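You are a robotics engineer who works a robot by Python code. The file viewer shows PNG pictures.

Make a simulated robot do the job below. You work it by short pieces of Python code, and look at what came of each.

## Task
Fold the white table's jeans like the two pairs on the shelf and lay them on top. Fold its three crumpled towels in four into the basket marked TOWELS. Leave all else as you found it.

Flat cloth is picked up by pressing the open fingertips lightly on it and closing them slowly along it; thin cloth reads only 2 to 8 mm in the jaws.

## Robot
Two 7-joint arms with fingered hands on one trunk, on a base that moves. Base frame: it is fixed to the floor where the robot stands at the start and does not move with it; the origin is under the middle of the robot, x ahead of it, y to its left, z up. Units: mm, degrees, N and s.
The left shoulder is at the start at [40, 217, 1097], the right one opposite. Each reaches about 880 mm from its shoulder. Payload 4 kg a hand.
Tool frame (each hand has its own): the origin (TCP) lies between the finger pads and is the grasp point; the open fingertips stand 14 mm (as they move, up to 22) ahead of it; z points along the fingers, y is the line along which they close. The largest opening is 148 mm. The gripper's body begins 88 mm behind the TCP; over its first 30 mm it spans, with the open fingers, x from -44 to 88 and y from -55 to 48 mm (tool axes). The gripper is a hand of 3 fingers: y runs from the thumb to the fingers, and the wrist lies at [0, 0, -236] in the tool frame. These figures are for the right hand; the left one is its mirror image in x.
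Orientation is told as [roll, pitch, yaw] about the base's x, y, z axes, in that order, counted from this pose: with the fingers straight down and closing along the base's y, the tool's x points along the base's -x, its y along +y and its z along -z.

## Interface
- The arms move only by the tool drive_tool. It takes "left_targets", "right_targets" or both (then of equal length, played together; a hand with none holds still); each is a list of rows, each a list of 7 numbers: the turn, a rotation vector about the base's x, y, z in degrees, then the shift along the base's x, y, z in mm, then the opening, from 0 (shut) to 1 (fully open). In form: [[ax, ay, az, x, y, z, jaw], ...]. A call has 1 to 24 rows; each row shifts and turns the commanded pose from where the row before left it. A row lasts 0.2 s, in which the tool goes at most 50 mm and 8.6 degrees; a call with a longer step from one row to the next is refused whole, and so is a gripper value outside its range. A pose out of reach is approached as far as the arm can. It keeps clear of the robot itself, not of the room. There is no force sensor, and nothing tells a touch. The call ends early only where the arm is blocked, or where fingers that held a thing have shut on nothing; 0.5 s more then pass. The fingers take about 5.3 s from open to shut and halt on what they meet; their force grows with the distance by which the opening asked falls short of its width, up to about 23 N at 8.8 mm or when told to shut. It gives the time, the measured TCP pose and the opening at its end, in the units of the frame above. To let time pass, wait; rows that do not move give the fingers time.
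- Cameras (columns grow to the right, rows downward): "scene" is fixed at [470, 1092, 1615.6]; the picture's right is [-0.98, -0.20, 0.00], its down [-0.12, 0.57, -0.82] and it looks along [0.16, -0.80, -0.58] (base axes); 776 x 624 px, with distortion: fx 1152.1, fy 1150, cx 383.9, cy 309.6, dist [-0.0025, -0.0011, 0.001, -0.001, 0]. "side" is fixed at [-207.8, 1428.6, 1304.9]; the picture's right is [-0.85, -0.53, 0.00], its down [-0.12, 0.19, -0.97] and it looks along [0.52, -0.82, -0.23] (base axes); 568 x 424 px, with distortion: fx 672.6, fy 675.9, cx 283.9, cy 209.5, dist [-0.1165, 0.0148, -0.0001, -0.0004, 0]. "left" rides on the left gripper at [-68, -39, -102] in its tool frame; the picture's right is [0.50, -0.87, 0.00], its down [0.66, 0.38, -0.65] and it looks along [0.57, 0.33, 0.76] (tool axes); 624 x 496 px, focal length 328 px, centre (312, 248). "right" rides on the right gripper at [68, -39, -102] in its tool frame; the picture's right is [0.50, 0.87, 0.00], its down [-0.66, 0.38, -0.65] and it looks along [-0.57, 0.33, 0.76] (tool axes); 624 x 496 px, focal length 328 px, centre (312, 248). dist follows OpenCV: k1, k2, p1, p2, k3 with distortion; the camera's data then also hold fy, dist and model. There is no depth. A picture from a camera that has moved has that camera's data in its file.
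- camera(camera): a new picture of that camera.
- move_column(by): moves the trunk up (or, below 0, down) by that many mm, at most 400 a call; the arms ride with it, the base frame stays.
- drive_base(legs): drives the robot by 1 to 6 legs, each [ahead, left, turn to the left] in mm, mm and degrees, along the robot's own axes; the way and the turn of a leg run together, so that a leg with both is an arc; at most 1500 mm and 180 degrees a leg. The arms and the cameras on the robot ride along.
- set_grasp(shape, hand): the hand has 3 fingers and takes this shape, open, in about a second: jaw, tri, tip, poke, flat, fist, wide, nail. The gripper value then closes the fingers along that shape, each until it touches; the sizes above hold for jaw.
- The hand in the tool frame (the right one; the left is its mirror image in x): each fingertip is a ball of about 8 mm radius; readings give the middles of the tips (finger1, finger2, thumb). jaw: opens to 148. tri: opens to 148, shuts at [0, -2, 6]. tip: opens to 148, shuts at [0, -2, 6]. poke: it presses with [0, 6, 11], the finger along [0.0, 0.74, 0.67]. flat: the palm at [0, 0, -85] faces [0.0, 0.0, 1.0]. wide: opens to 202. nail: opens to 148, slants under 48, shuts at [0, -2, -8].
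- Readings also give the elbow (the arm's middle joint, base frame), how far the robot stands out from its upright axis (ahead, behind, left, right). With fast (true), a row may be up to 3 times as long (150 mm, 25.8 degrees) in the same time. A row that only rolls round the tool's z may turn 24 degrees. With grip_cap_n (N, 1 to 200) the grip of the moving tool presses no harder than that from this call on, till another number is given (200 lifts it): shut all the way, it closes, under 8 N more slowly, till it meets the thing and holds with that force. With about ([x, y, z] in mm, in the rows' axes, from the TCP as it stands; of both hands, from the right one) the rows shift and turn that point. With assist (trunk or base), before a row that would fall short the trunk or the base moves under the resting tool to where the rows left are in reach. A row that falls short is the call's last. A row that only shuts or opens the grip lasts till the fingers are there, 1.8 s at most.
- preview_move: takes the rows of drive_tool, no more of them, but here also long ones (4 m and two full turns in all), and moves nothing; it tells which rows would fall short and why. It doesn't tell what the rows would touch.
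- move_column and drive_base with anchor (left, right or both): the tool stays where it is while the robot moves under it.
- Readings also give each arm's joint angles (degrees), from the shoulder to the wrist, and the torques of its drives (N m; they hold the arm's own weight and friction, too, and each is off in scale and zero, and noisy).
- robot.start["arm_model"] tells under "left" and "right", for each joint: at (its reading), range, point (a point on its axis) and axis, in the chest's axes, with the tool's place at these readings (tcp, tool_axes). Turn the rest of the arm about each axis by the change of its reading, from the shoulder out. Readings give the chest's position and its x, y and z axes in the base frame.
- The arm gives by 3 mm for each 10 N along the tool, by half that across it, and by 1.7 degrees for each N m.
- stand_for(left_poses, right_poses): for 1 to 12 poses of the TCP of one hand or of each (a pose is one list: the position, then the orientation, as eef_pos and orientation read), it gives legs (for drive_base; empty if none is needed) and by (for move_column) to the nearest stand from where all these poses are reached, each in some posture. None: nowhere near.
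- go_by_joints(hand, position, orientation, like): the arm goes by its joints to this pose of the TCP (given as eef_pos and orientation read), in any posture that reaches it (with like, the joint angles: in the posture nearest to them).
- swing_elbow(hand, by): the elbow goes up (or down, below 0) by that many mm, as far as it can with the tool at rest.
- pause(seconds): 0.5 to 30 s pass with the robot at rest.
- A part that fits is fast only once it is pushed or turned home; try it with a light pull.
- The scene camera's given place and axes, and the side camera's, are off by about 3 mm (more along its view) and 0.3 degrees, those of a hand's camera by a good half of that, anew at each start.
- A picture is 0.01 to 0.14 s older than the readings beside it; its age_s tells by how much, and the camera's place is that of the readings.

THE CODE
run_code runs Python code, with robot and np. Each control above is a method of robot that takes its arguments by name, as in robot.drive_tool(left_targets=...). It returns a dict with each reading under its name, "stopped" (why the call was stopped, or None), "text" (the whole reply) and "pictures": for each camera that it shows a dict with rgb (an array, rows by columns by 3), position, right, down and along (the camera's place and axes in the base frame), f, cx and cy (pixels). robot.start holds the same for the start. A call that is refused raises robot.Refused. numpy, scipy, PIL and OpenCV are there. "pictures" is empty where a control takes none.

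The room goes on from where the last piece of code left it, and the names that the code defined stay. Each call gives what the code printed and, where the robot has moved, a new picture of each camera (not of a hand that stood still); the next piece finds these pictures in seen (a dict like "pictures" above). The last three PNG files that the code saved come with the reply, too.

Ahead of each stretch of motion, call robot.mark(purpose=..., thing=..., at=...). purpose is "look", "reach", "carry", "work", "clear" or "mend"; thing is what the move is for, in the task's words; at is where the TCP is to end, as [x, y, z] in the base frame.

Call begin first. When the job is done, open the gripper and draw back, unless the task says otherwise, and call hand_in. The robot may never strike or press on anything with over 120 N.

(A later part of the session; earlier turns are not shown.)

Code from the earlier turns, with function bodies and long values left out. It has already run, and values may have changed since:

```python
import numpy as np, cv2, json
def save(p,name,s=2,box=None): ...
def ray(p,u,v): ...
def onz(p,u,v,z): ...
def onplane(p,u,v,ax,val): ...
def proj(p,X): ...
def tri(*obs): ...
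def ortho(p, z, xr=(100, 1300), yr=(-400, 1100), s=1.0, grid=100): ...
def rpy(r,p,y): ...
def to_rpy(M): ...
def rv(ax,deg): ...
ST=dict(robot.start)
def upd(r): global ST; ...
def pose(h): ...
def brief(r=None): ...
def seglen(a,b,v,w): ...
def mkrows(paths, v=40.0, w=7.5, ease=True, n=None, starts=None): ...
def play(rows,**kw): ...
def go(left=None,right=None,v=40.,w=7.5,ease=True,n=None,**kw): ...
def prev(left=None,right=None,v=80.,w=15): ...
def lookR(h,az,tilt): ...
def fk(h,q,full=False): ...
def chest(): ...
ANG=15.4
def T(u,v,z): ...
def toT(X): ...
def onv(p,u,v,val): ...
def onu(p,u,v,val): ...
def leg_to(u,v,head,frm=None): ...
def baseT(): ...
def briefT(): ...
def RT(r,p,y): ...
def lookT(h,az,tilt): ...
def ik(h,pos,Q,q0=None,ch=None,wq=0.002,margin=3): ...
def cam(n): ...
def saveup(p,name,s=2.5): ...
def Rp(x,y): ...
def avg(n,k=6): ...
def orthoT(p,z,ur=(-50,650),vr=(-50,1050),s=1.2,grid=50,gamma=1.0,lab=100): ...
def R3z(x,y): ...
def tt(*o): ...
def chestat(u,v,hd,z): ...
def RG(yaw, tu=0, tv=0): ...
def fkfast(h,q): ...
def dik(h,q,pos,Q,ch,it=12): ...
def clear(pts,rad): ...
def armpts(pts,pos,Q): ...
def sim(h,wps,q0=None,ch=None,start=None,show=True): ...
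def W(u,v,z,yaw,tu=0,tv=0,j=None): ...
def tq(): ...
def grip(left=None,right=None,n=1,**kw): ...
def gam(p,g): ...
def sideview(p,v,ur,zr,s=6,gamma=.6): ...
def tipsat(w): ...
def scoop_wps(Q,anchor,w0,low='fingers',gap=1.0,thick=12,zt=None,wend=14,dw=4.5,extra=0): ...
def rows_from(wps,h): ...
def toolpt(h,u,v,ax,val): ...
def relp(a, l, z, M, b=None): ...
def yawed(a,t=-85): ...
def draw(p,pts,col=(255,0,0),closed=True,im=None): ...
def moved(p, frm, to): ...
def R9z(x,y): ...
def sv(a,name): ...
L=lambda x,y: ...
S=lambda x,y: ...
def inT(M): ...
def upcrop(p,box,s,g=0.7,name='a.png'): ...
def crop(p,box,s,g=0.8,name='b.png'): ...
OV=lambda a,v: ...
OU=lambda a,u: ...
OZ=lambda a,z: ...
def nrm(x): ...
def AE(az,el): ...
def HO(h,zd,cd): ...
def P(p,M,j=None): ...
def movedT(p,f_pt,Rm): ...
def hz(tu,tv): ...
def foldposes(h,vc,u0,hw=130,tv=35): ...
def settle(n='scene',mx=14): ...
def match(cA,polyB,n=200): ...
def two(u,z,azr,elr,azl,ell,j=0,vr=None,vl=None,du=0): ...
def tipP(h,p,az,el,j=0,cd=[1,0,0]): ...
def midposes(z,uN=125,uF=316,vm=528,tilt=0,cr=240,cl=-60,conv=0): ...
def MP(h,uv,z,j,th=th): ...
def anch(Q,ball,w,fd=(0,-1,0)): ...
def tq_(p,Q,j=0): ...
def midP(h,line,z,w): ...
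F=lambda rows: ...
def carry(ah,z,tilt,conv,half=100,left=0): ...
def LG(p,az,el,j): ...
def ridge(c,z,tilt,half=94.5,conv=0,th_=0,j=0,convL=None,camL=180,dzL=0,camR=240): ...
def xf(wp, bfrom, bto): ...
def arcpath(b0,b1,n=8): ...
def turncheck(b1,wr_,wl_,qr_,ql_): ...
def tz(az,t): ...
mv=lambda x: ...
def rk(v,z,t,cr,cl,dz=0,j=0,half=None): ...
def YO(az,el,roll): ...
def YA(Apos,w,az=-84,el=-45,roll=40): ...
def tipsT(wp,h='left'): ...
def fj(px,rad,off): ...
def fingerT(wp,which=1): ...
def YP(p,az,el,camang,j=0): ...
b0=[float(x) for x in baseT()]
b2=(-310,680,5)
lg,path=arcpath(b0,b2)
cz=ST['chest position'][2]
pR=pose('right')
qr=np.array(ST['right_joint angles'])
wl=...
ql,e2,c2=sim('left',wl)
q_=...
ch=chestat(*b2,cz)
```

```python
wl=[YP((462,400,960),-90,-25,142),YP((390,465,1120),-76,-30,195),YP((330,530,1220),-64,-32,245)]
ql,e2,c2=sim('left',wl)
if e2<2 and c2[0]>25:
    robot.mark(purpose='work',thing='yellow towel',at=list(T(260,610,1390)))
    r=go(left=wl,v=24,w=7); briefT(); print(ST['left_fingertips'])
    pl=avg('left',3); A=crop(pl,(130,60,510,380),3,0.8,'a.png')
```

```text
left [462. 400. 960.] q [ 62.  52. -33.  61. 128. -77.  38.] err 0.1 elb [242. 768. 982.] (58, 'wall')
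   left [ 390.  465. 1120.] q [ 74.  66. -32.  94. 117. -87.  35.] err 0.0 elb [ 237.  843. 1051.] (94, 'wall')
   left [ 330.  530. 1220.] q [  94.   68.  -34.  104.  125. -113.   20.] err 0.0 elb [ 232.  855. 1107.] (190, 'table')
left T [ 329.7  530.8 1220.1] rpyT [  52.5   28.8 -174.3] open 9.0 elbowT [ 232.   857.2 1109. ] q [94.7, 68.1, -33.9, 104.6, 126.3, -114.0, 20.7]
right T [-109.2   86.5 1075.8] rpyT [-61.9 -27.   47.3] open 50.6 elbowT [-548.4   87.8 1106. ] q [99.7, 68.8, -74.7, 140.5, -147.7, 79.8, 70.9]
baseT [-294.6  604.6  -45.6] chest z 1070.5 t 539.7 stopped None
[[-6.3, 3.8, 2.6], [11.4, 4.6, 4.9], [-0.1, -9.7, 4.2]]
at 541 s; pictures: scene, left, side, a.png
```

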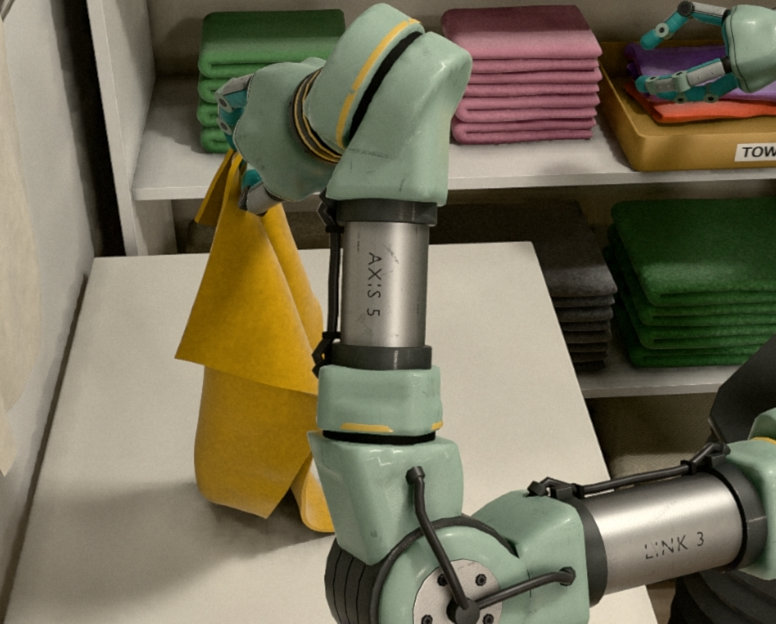

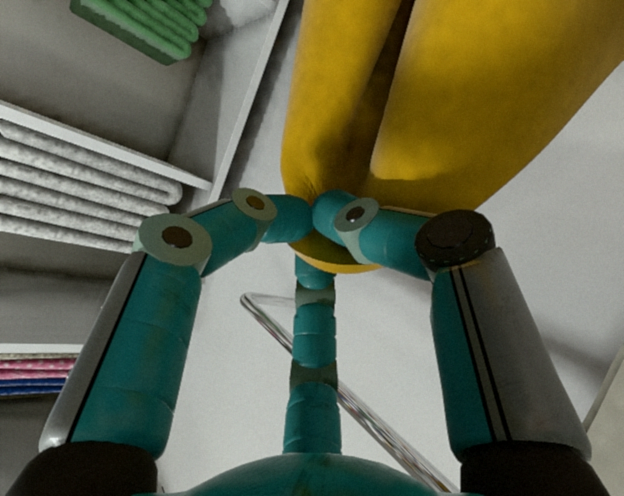

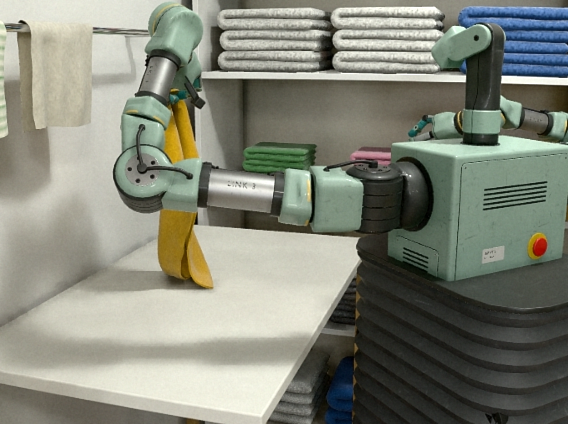

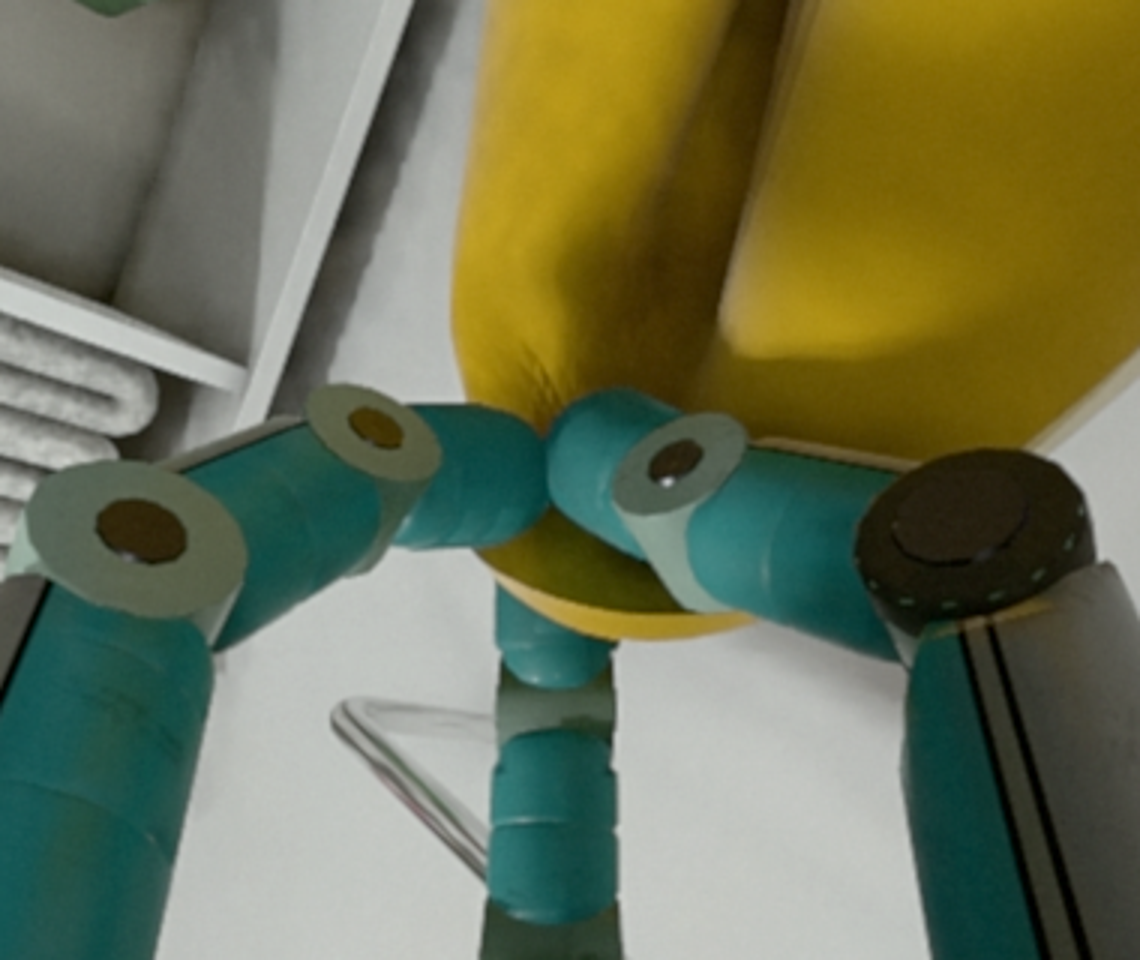

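```python
settle()
ps=avg('scene',6); pr=avg('right',8); pd=avg('side',6)
C=crop(ps,(160,60,350,380),3.6,0.85,'c.png'); B=crop(pr,(0,200,400,496),3,0.75,'b.png'); Z2=crop(pd,(140,70,230,300),5,0.85,'a.png')
print(proj(pr,np.array(ST['left_eef_pos'])),proj(ps,np.array(ST['left_eef_pos'])))
```

```text
still after 1
[[199.8 463.5]] [[253.9 151.9]]
at 542 s; pictures: c.png, b.png, a.png
```

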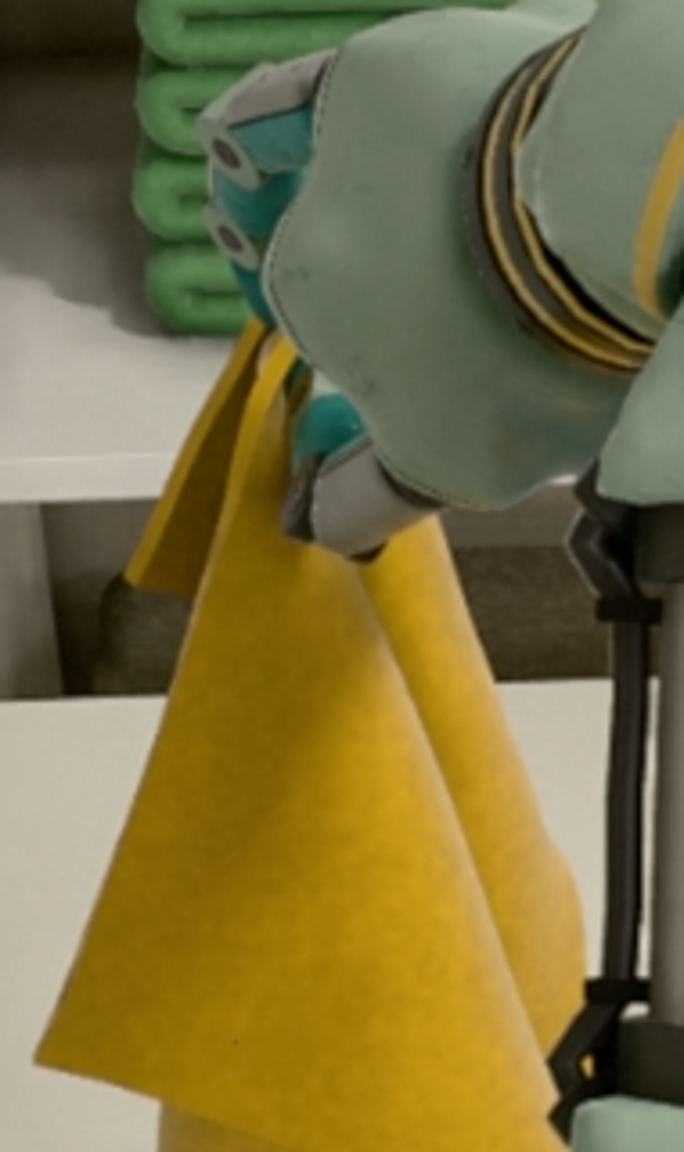

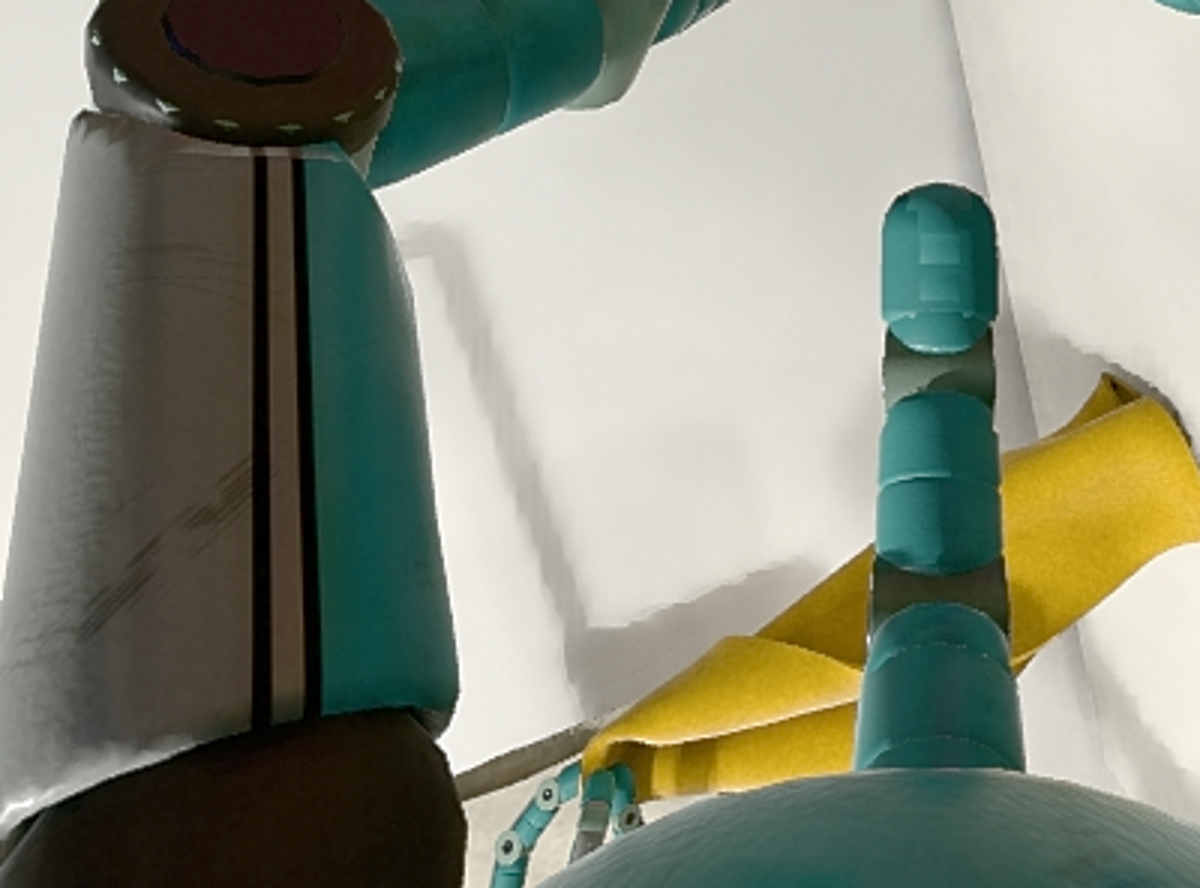

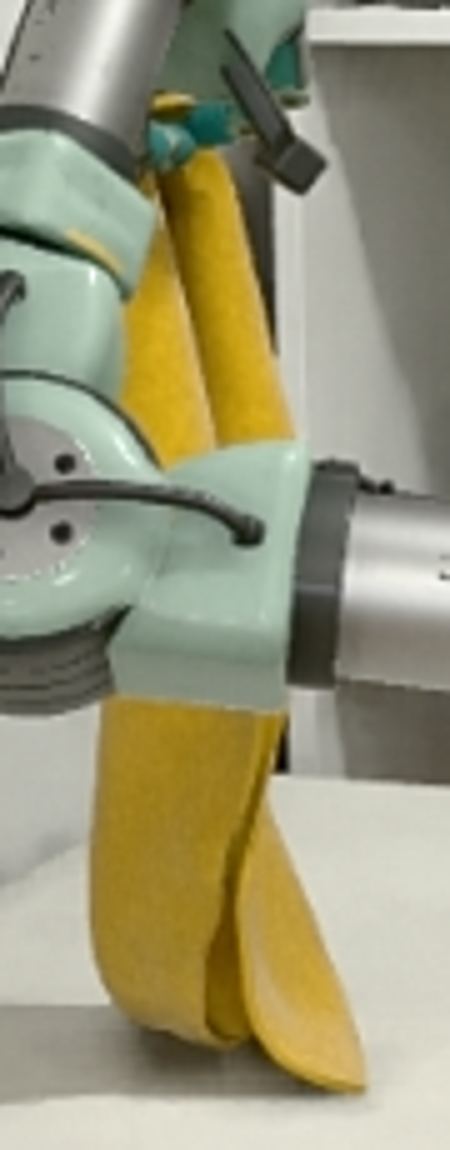

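```python
tipL=toT(np.array(ST['left_eef_pos'])+6*pose('left')[1][:,2]); print(tipL)
X1,r1=tt(C(125,580),B(725,637)); print('P1',X1,r1,np.linalg.norm(X1-tipL))
for v in (480,500,520,540,560,580,600):
    X=OV(C(35,1060),v); print('P2',X,round(np.linalg.norm(X-tipL)),(proj(pr,T(*X))[0]-[0,200])*3, (proj(pd,T(*X))[0]-[140,70])*5)
for v in (440,460,480,500,520,540):
    X=OV(C(125,580),v); print('P1',X,round(np.linalg.norm(X-tipL)),(proj(pr,T(*X))[0]-[0,200])*3)
pl=avg('left',4); A=crop(pl,(200,0,624,330),3,0.8,'a.png')
C2=crop(ps,(160,300,350,550),4.5,0.85,'c.png'); B2=crop(pr,(300,290,450,450),7,0.75,'b.png')
```

```text
[ 331.9  526.2 1216.9]
P1 [ 380.3  498.8 1134.8] [8.5, 8.5] 99.17192781729987
P2 [419. 480. 998.] 240 [877.2 500.8] [ 69.  615.4]
P2 [ 416.  500. 1013.] 222 [865.6 534.1] [ 52.5 591.2]
P2 [ 413.  520. 1028.] 206 [853.9 567.5] [ 35.6 566.4]
P2 [ 409.  540. 1043.] 191 [842.6 602. ] [ 20.2 540.8]
P2 [ 406.  560. 1059.] 178 [829.4 636.6] [  2. 512.]
P2 [ 403.  580. 1074.] 168 [817.4 671. ] [-16.5 484.6]
P2 [ 399.  600. 1089.] 162 [805.7 706.5] [-33.5 456.4]
P1 [ 390.  440. 1109.] 150 [724.3 535. ]
P1 [ 387.  460. 1121.] 129 [715.2 570.1]
P1 [ 385.  480. 1133.] 110 [705.8 604.5]
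P1 [ 382.  500. 1145.] 91 [696.6 640. ]
P1 [ 380.  520. 1157.] 77 [687.2 674.6]
P1 [ 377.  540. 1169.] 67 [677.9 710.4]
at 542 s; pictures: a.png, c.png, b.png
```

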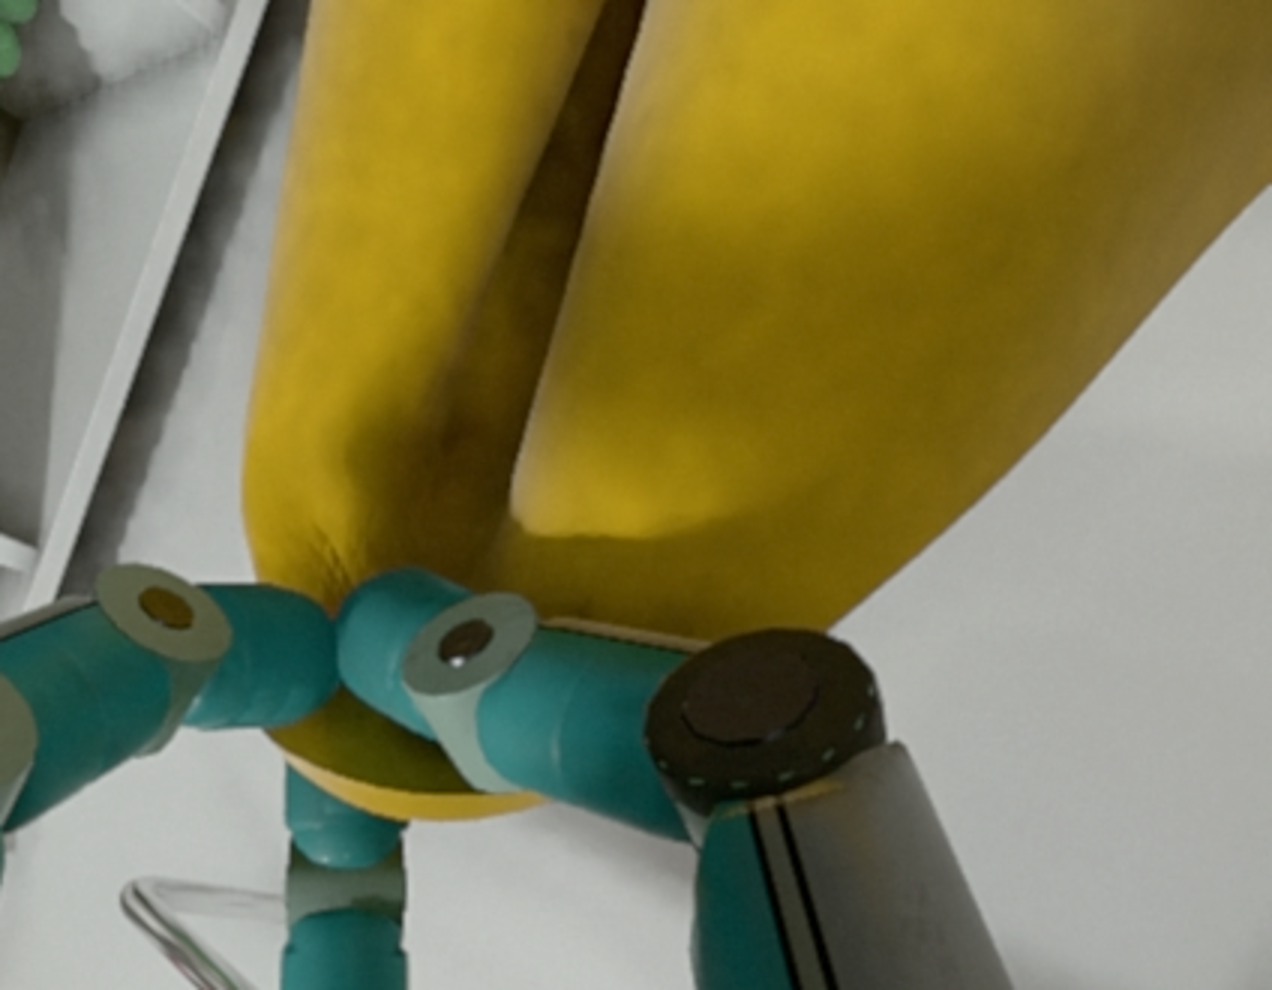

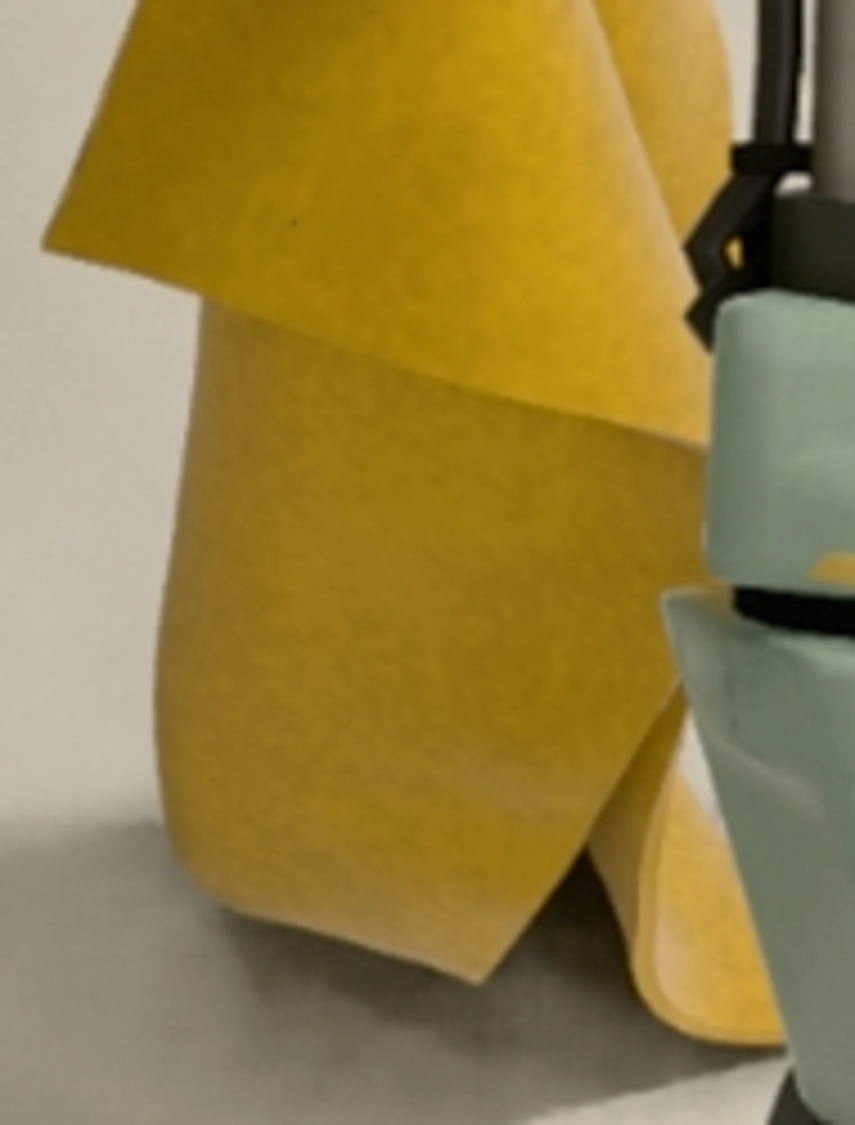

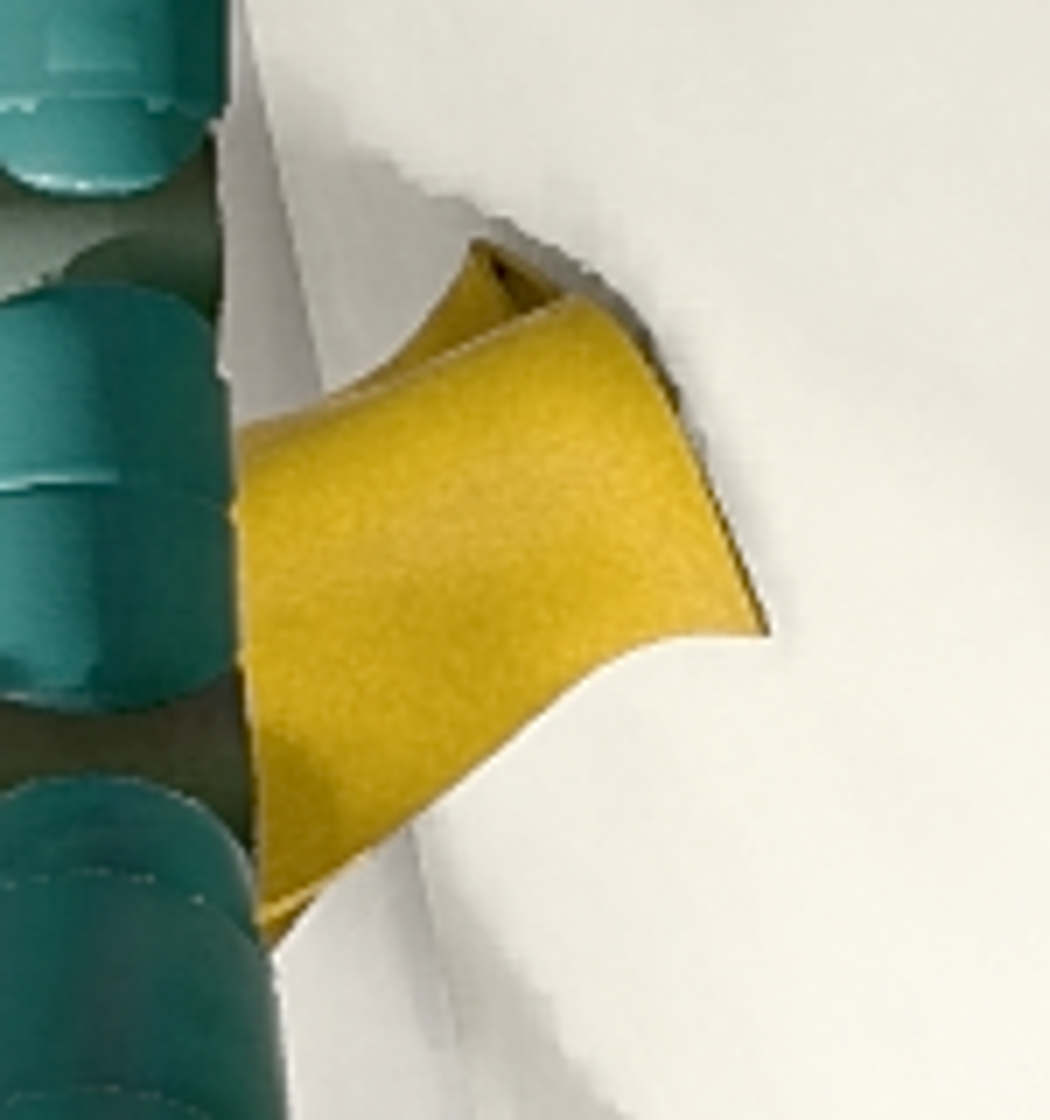

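```python
def swing(h,q,dz,ch):
    q=np.array(q,float); p,M,pts,axs=fkfast(h,q); pos=ch[0]+ch[1]@p; Q=ch[1]@M; z0=pts[3][2]
    for i in range(400):
        p,M,pts,axs=fkfast(h,q)
        if (pts[3][2]-z0-dz)*np.sign(dz)>=0: break
        J=np.concatenate([np.cross(axs,p-pts).T/300,axs.T]); n=np.linalg.svd(J)[2][-1]
        if (fkfast(h,q+n)[2][3][2]-pts[3][2])*np.sign(dz)<0: n=-n
        q,e,_=dik(h,q+1.5*n,pos,Q,ch)
    return q
ch=chest(); pL=pose('left')
qs=swing('left',ST['left_joint angles'],170,ch); print(qs.round(0))
b0=[float(x) for x in baseT()]; b2=(-310,680,5); lg,path=arcpath(b0,b2)
hold=YP((330,560,1290),-60,-32,280)
q_,_,_=sim('left',[hold],q0=qs)
for b_ in path[::2]:
    ch=chestat(*b_,cz)
    q_,e2_,c2_=sim('left',[hold],q0=q_,ch=ch,start=hold[:2],show=False)
    print(np.round(b_),q_.round(0),round(e2_,1),c2_)
sim('left',[YP((300,590,1310),-52,-30,350)],q0=q_,ch=ch,start=hold[:2])
```

```text
[ 170.   72. -132.  105.  128.  -73.   -1.]
   left [ 330.  560. 1290.] q [ 169.   68. -123.   95.  134.  -86.  -32.] err 0.0 elb [ 156.  927. 1228.] (230, 'table')
[-295.  605.  -46.] [ 168.   68. -123.   94.  134.  -86.  -33.] 0.1 (231, 'table')
[-292.  624.  -33.] [ 152.   53. -118.   87.  137.  -68.  -45.] 0.0 (244, 'table')
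[-294.  644.  -20.] [ 139.   36. -110.   75.  143.  -61.  -55.] 0.1 (265, 'table')
[-300.  663.   -8.] [ 130.   17. -101.   57.  150.  -63.  -64.] 0.0 (276, 'wall')
[-310.  680.    5.] [124. -14. -90.  12. 162. -83. -78.] 1.5 (276, 'wall')
   left [ 300.  590. 1310.] q [ 128.    4.  -89.   52.  140.  -65. -125.] err 0.1 elb [  -5.  920. 1297.] (280, 'wall')
at 542 s; pictures: none, as the robot has not moved
```

```python
b2=(-305,690,-5); lg,path=arcpath(b0,b2); print(lg)
hold=YP((335,545,1285),-60,-29,275)
q_,e,c=sim('left',[hold]); pR=pose('right'); qr=np.array(ST['right_joint angles'])
for b_ in path:
    ch=chestat(*b_,cz); w2=xf((pR[0],pR[1],0),b0,b_)
    q_,e2_,c2_=sim('left',[hold],q0=q_,ch=ch,start=hold[:2],show=False); _,e1,c1=sim('right',[w2],q0=qr,ch=ch,start=w2[:2],show=False)
    print(np.round(b_),q_.round(0),round(e2_,1),c2_,c1,toT(w2[0]).round(0))
qs=swing('left',q_,110,ch); print(qs.round(0))
h2=YP((345,545,1295),-58,-28,355)
sim('left',[h2],q0=qs,ch=ch,start=hold[:2])
sim('right',[P((215,465,1215),HO('right',AE(30,-5),AE(-60,0))),P((305,515,1212),HO('right',AE(30,-5),AE(-60,0)))],q0=qr,ch=ch,start=w2[:2])
```

```text
[-46.843795813477016, 74.27197914692411, 40.599999999999994]
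   left [ 335.  545. 1285.] q [ 103.   62.  -32.   97.  128. -127.   -2.] err 0.0 elb [ 236.  825. 1139.] (218, 'table')
[-295.  605.  -46.] [ 103.   62.  -31.   96.  127. -127.   -3.] 0.1 (224, 'table') (50, 'panel') [-109.   87. 1076.]
[-293.  615.  -41.] [ 101.   54.  -31.   94.  123. -124.   -5.] 0.1 (226, 'table') (48, 'panel') [ -62.  116. 1076.]
[-291.  626.  -35.] [ 100.   46.  -31.   91.  119. -122.   -8.] 0.1 (229, 'table') (69, 'panel') [ -18.  149. 1076.]
[-291.  637.  -30.] [  99.   37.  -31.   87.  114. -119.  -11.] 0.1 (233, 'table') (97, 'up1') [  24.  186. 1076.]
[-292.  648.  -25.] [  99.   29.  -31.   82.  110. -117.  -16.] 0.1 (238, 'table') (99, 'up1') [  61.  227. 1076.]
[-294.  659.  -20.] [  99.   21.  -30.   76.  106. -113.  -21.] 0.1 (242, 'table') (105, 'up1') [  96.  270. 1076.]
[-297.  670.  -15.] [ 100.   13.  -30.   69.  102. -110.  -27.] 0.1 (248, 'table') (115, 'up1') [ 126.  317. 1076.]
[-300.  680.  -10.] [ 101.    5.  -30.   61.   98. -105.  -34.] 0.1 (258, 'table') (128, 'up1') [ 151.  366. 1076.]
[-305.  690.   -5.] [ 104.   -3.  -29.   50.   96. -100.  -42.] 0.0 (272, 'table') (144, 'up1') [ 173.  417. 1076.]
[ 129.    8. -106.   50.  157.  -57.  -67.]
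   left [ 345.  545. 1295.] q [ 124.    7.  -90.   46.  140.  -63. -138.] err 0.0 elb [  53.  890. 1276.] (266, 'wall')
   right [ 215.  465. 1215.] q [  99.   63.  -66.  124. -131.   49.   63.] err 0.0 elb [-131.  142. 1113.] (144, 'up1')
   right [ 305.  515. 1212.] q [  97.   48.  -69.  109. -137.   47.   62.] err 0.0 elb [ -51.  195. 1116.] (159, 'up1')
at 542 s; pictures: none, as the robot has not moved
```

```python
r=go(left=[hold],v=22,w=7)
upd(robot.drive_base(legs=[leg_to(b2[0],b2[1],ANG+b2[2])],anchor='left')); briefT()
upd(robot.swing_elbow(hand='left',by=100)); briefT()
ql,e2,c2=sim('left',[h2])
if e2<3:
    r=go(left=[h2],v=20,w=7.5); briefT(); print(ST['left_fingertips']); settle()
    ps=avg('scene',4); pr=avg('right',5); pd=avg('side',5)
    C=crop(ps,(130,0,430,480),2.6,0.85,'c.png'); Z2=crop(pd,(130,20,270,290),4.5,0.85,'a.png')
```

```text
left T [ 334.6  544.1 1285.1] rpyT [ 37.3  52.3 163.7] open 9.0 elbowT [  95.4  847.1 1188. ] q [104.4, -2.1, -30.7, 52.4, 97.0, -100.0, -39.5]
right T [ 175.7  416.6 1075.3] rpyT [-61.9 -27.1  88.1] open 50.6 elbowT [-157.4  132.6 1107. ] q [99.8, 68.8, -74.7, 140.8, -147.9, 80.1, 71.0]
baseT [-304.2  691.8   -4.7] chest z 1070.9 t 550.6 stopped None
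left T [ 333.9  544.4 1285.7] rpyT [ 37.3  52.3 163.7] open 9.0 elbowT [  50.   908.3 1287. ] q [126.6, 9.1, -96.1, 52.3, 145.0, -59.7, -58.9]
right T [ 175.3  416.7 1075.4] rpyT [-61.9 -27.1  88.1] open 50.6 elbowT [-157.7  131.6 1107. ] q [99.8, 68.8, -74.7, 140.7, -147.8, 80.0, 71.0]
baseT [-304.2  691.8   -4.7] chest z 1070.8 t 552.9 stopped None
   left [ 345.  545. 1295.] q [ 121.    7.  -81.   48.  131.  -67. -133.] err 0.0 elb [  65.  892. 1263.] (266, 'wall')
left T [ 345.6  547.  1293.3] rpyT [-57.1  30.5  50.3] open 8.6 elbowT [  68.2  899.2 1259. ] q [119.7, 7.9, -77.5, 49.9, 126.9, -68.7, -129.9]
right T [ 175.5  417.  1075.4] rpyT [-61.9 -27.1  88.1] open 50.6 elbowT [-157.4  132.6 1107. ] q [99.8, 68.8, -74.7, 140.7, -147.8, 80.0, 71.0]
baseT [-304.2  691.8   -4.7] chest z 1070.8 t 556.8 stopped None
[[-3.0, 5.4, 1.6], [13.1, 0.8, 4.8], [-0.1, -9.7, 4.2]]
still after 3
at 559 s; pictures: scene, right, left, side, c.png, a.png
```

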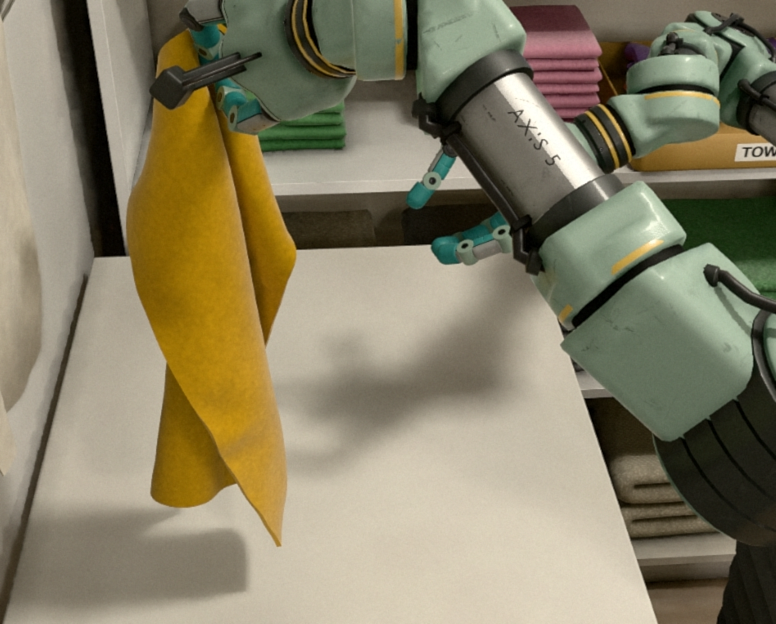

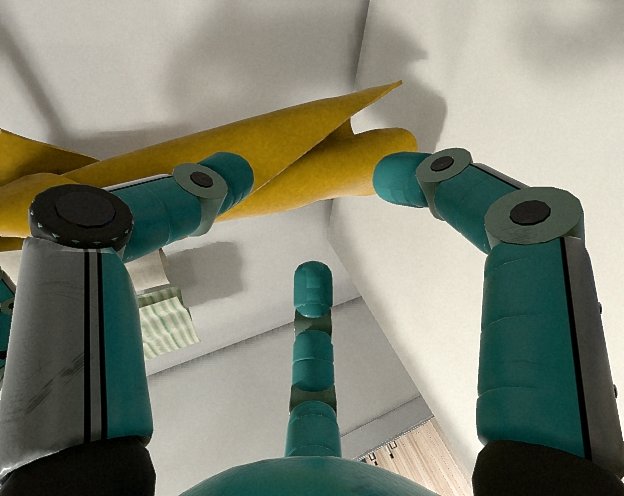

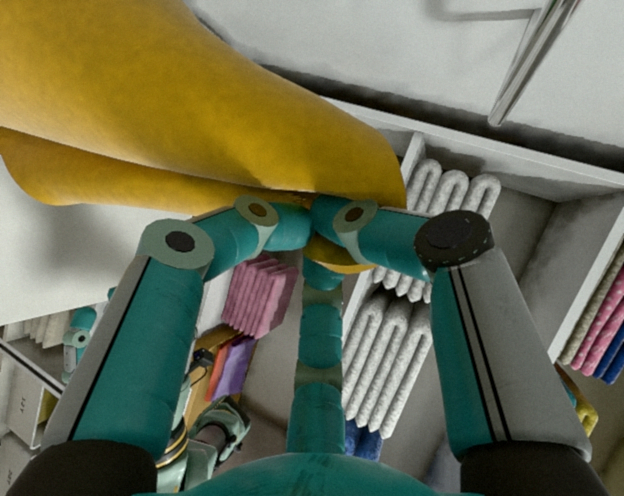

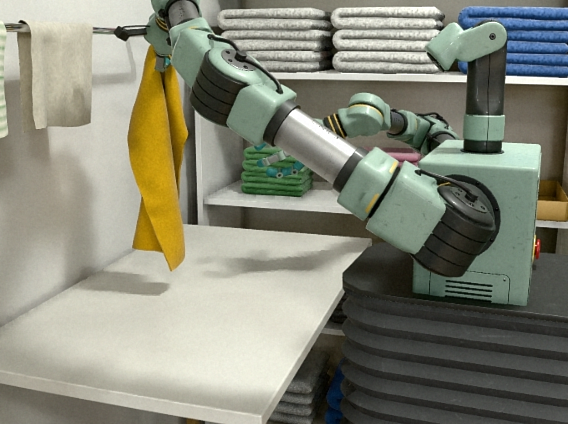

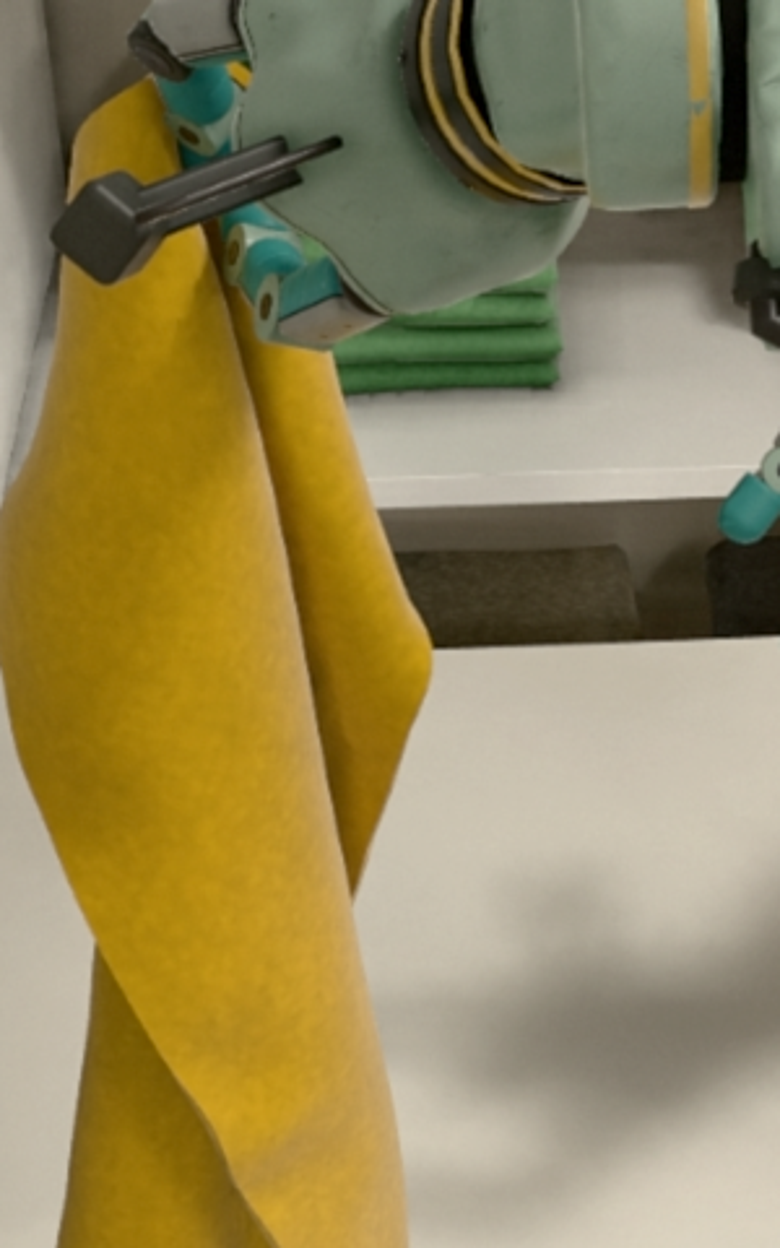

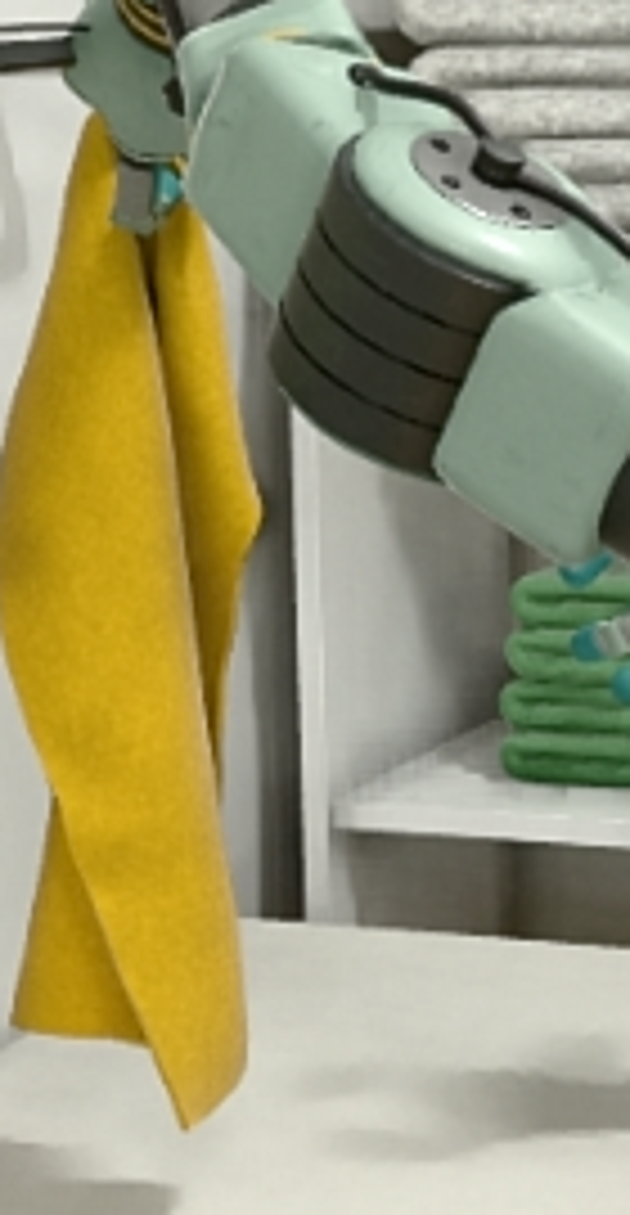

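```python
tipL=toT(np.array(ST['left_eef_pos'])+6*pose('left')[1][:,2]); print(tipL,toT(pr['position']))
B=crop(pr,(0,60,260,280),4.5,0.7,'b.png')
for px in [(0,128),(50,146),(100,160),(30,175),(0,185),(0,240)]:
    print(px,[(OV((pr,*px),v).tolist(),round(np.linalg.norm(OV((pr,*px),v)-tipL))) for v in (460,480,500,520)])
print('lobe',tt(C(430,660),Z2(262,515)),'bottom corner',tt((ps,280,547),Z2(188,1130),(pr,402,81)))
```

```text
[ 348.4  542.5 1290.5] [ 101.   321.2 1117.4]
(0, 128) [([364.0, 460.0, 1215.0], 113), ([402.0, 480.0, 1229.0], 103), ([440.0, 500.0, 1243.0], 112), ([477.0, 520.0, 1257.0], 135)]
(50, 146) [([333.0, 460.0, 1186.0], 134), ([367.0, 480.0, 1196.0], 115), ([400.0, 500.0, 1205.0], 109), ([434.0, 520.0, 1215.0], 116)]
(100, 160) [([309.0, 460.0, 1158.0], 161), ([339.0, 480.0, 1164.0], 141), ([369.0, 500.0, 1170.0], 129), ([399.0, 520.0, 1176.0], 127)]
(30, 175) [([306.0, 460.0, 1195.0], 133), ([336.0, 480.0, 1207.0], 105), ([365.0, 500.0, 1218.0], 86), ([395.0, 520.0, 1229.0], 80)]
(0, 185) [([302.0, 460.0, 1210.0], 124), ([331.0, 480.0, 1223.0], 94), ([360.0, 500.0, 1236.0], 70), ([389.0, 520.0, 1250.0], 62)]
(0, 240) [([257.0, 460.0, 1206.0], 149), ([279.0, 480.0, 1219.0], 118), ([302.0, 500.0, 1232.0], 86), ([324.0, 520.0, 1244.0], 57)]
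lobe (array([ 302.3,  544.6, 1139.9]), [1.1, 1.1]) bottom corner (array([366.7, 510.4, 830.2]), [48.6, 1.8, 47.2])
at 559 s; pictures: b.png
```

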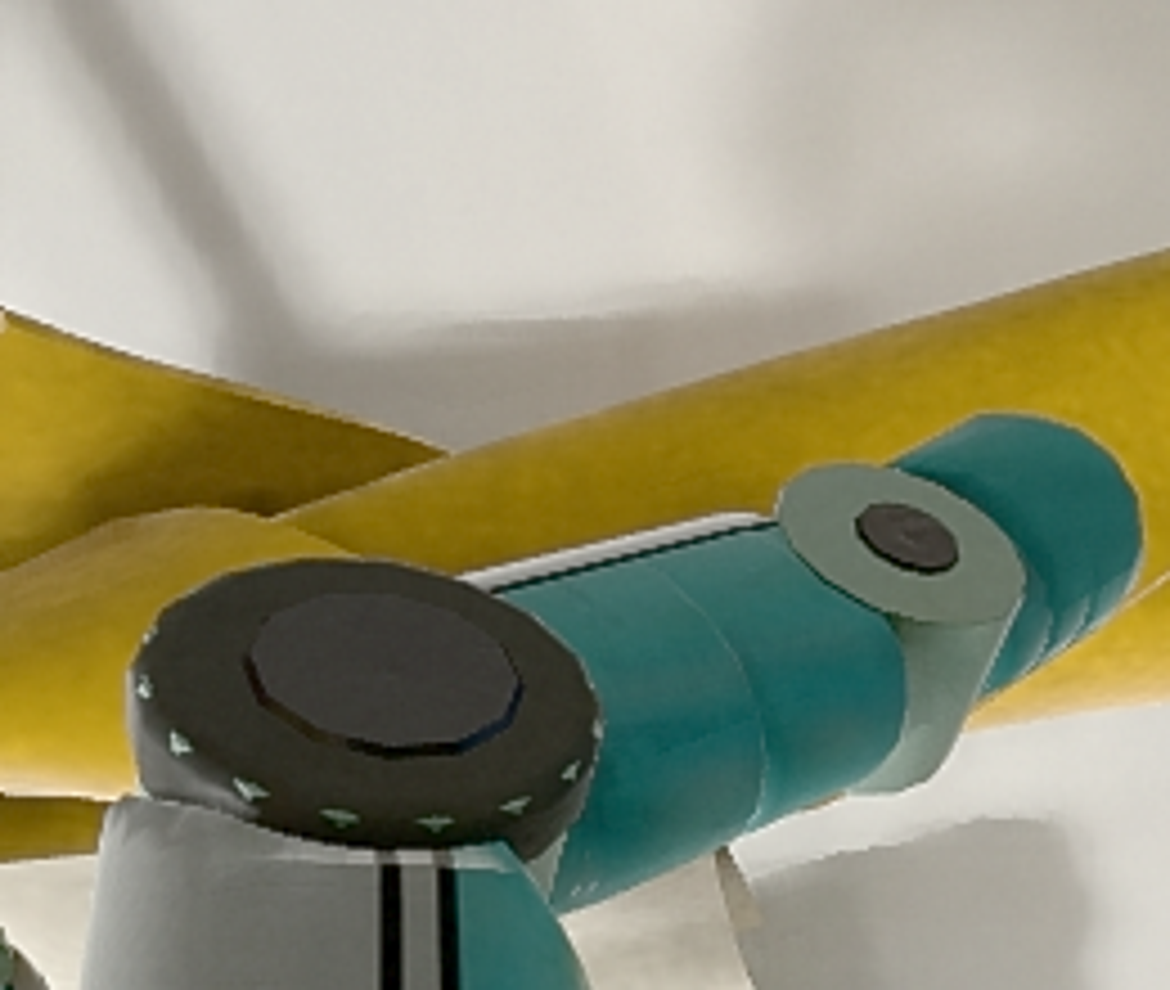

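```python
wr=[P((270,410,1195),HO('right',AE(48,0),AE(-42,0)),0.35)]
qr,e1,c1=sim('right',wr)
if e1<3 and c1[0]>30:
    robot.mark(purpose='reach',thing='corner of the yellow towel',at=list(T(380,490,1220)))
    r=go(right=wr,v=25,w=6); briefT()
    pr0=pr; prA=avg('right',5); BA=crop(prA,(0,0,624,400),2,0.7,'b.png')
```

```text
right [ 270.  410. 1195.] q [ 84.  62. -57.  96. -62.  39. -13.] err 0.1 elb [-119.  145. 1066.] (144, 'up1')
left T [ 345.8  547.  1293.3] rpyT [-57.   30.6  50.3] open 8.6 elbowT [  68.5  900.1 1259. ] q [119.7, 8.0, -77.5, 50.1, 126.9, -68.7, -129.8]
right T [ 269.7  411.2 1195. ] rpyT [-90.3 -30.  138.2] open 50.6 elbowT [-120.5  146.2 1064. ] q [82.6, 62.5, -55.0, 97.5, -63.7, 39.0, -11.5]
baseT [-304.2  691.8   -4.7] chest z 1070.8 t 561.9 stopped None
at 562 s; pictures: scene, right, side, b.png
```

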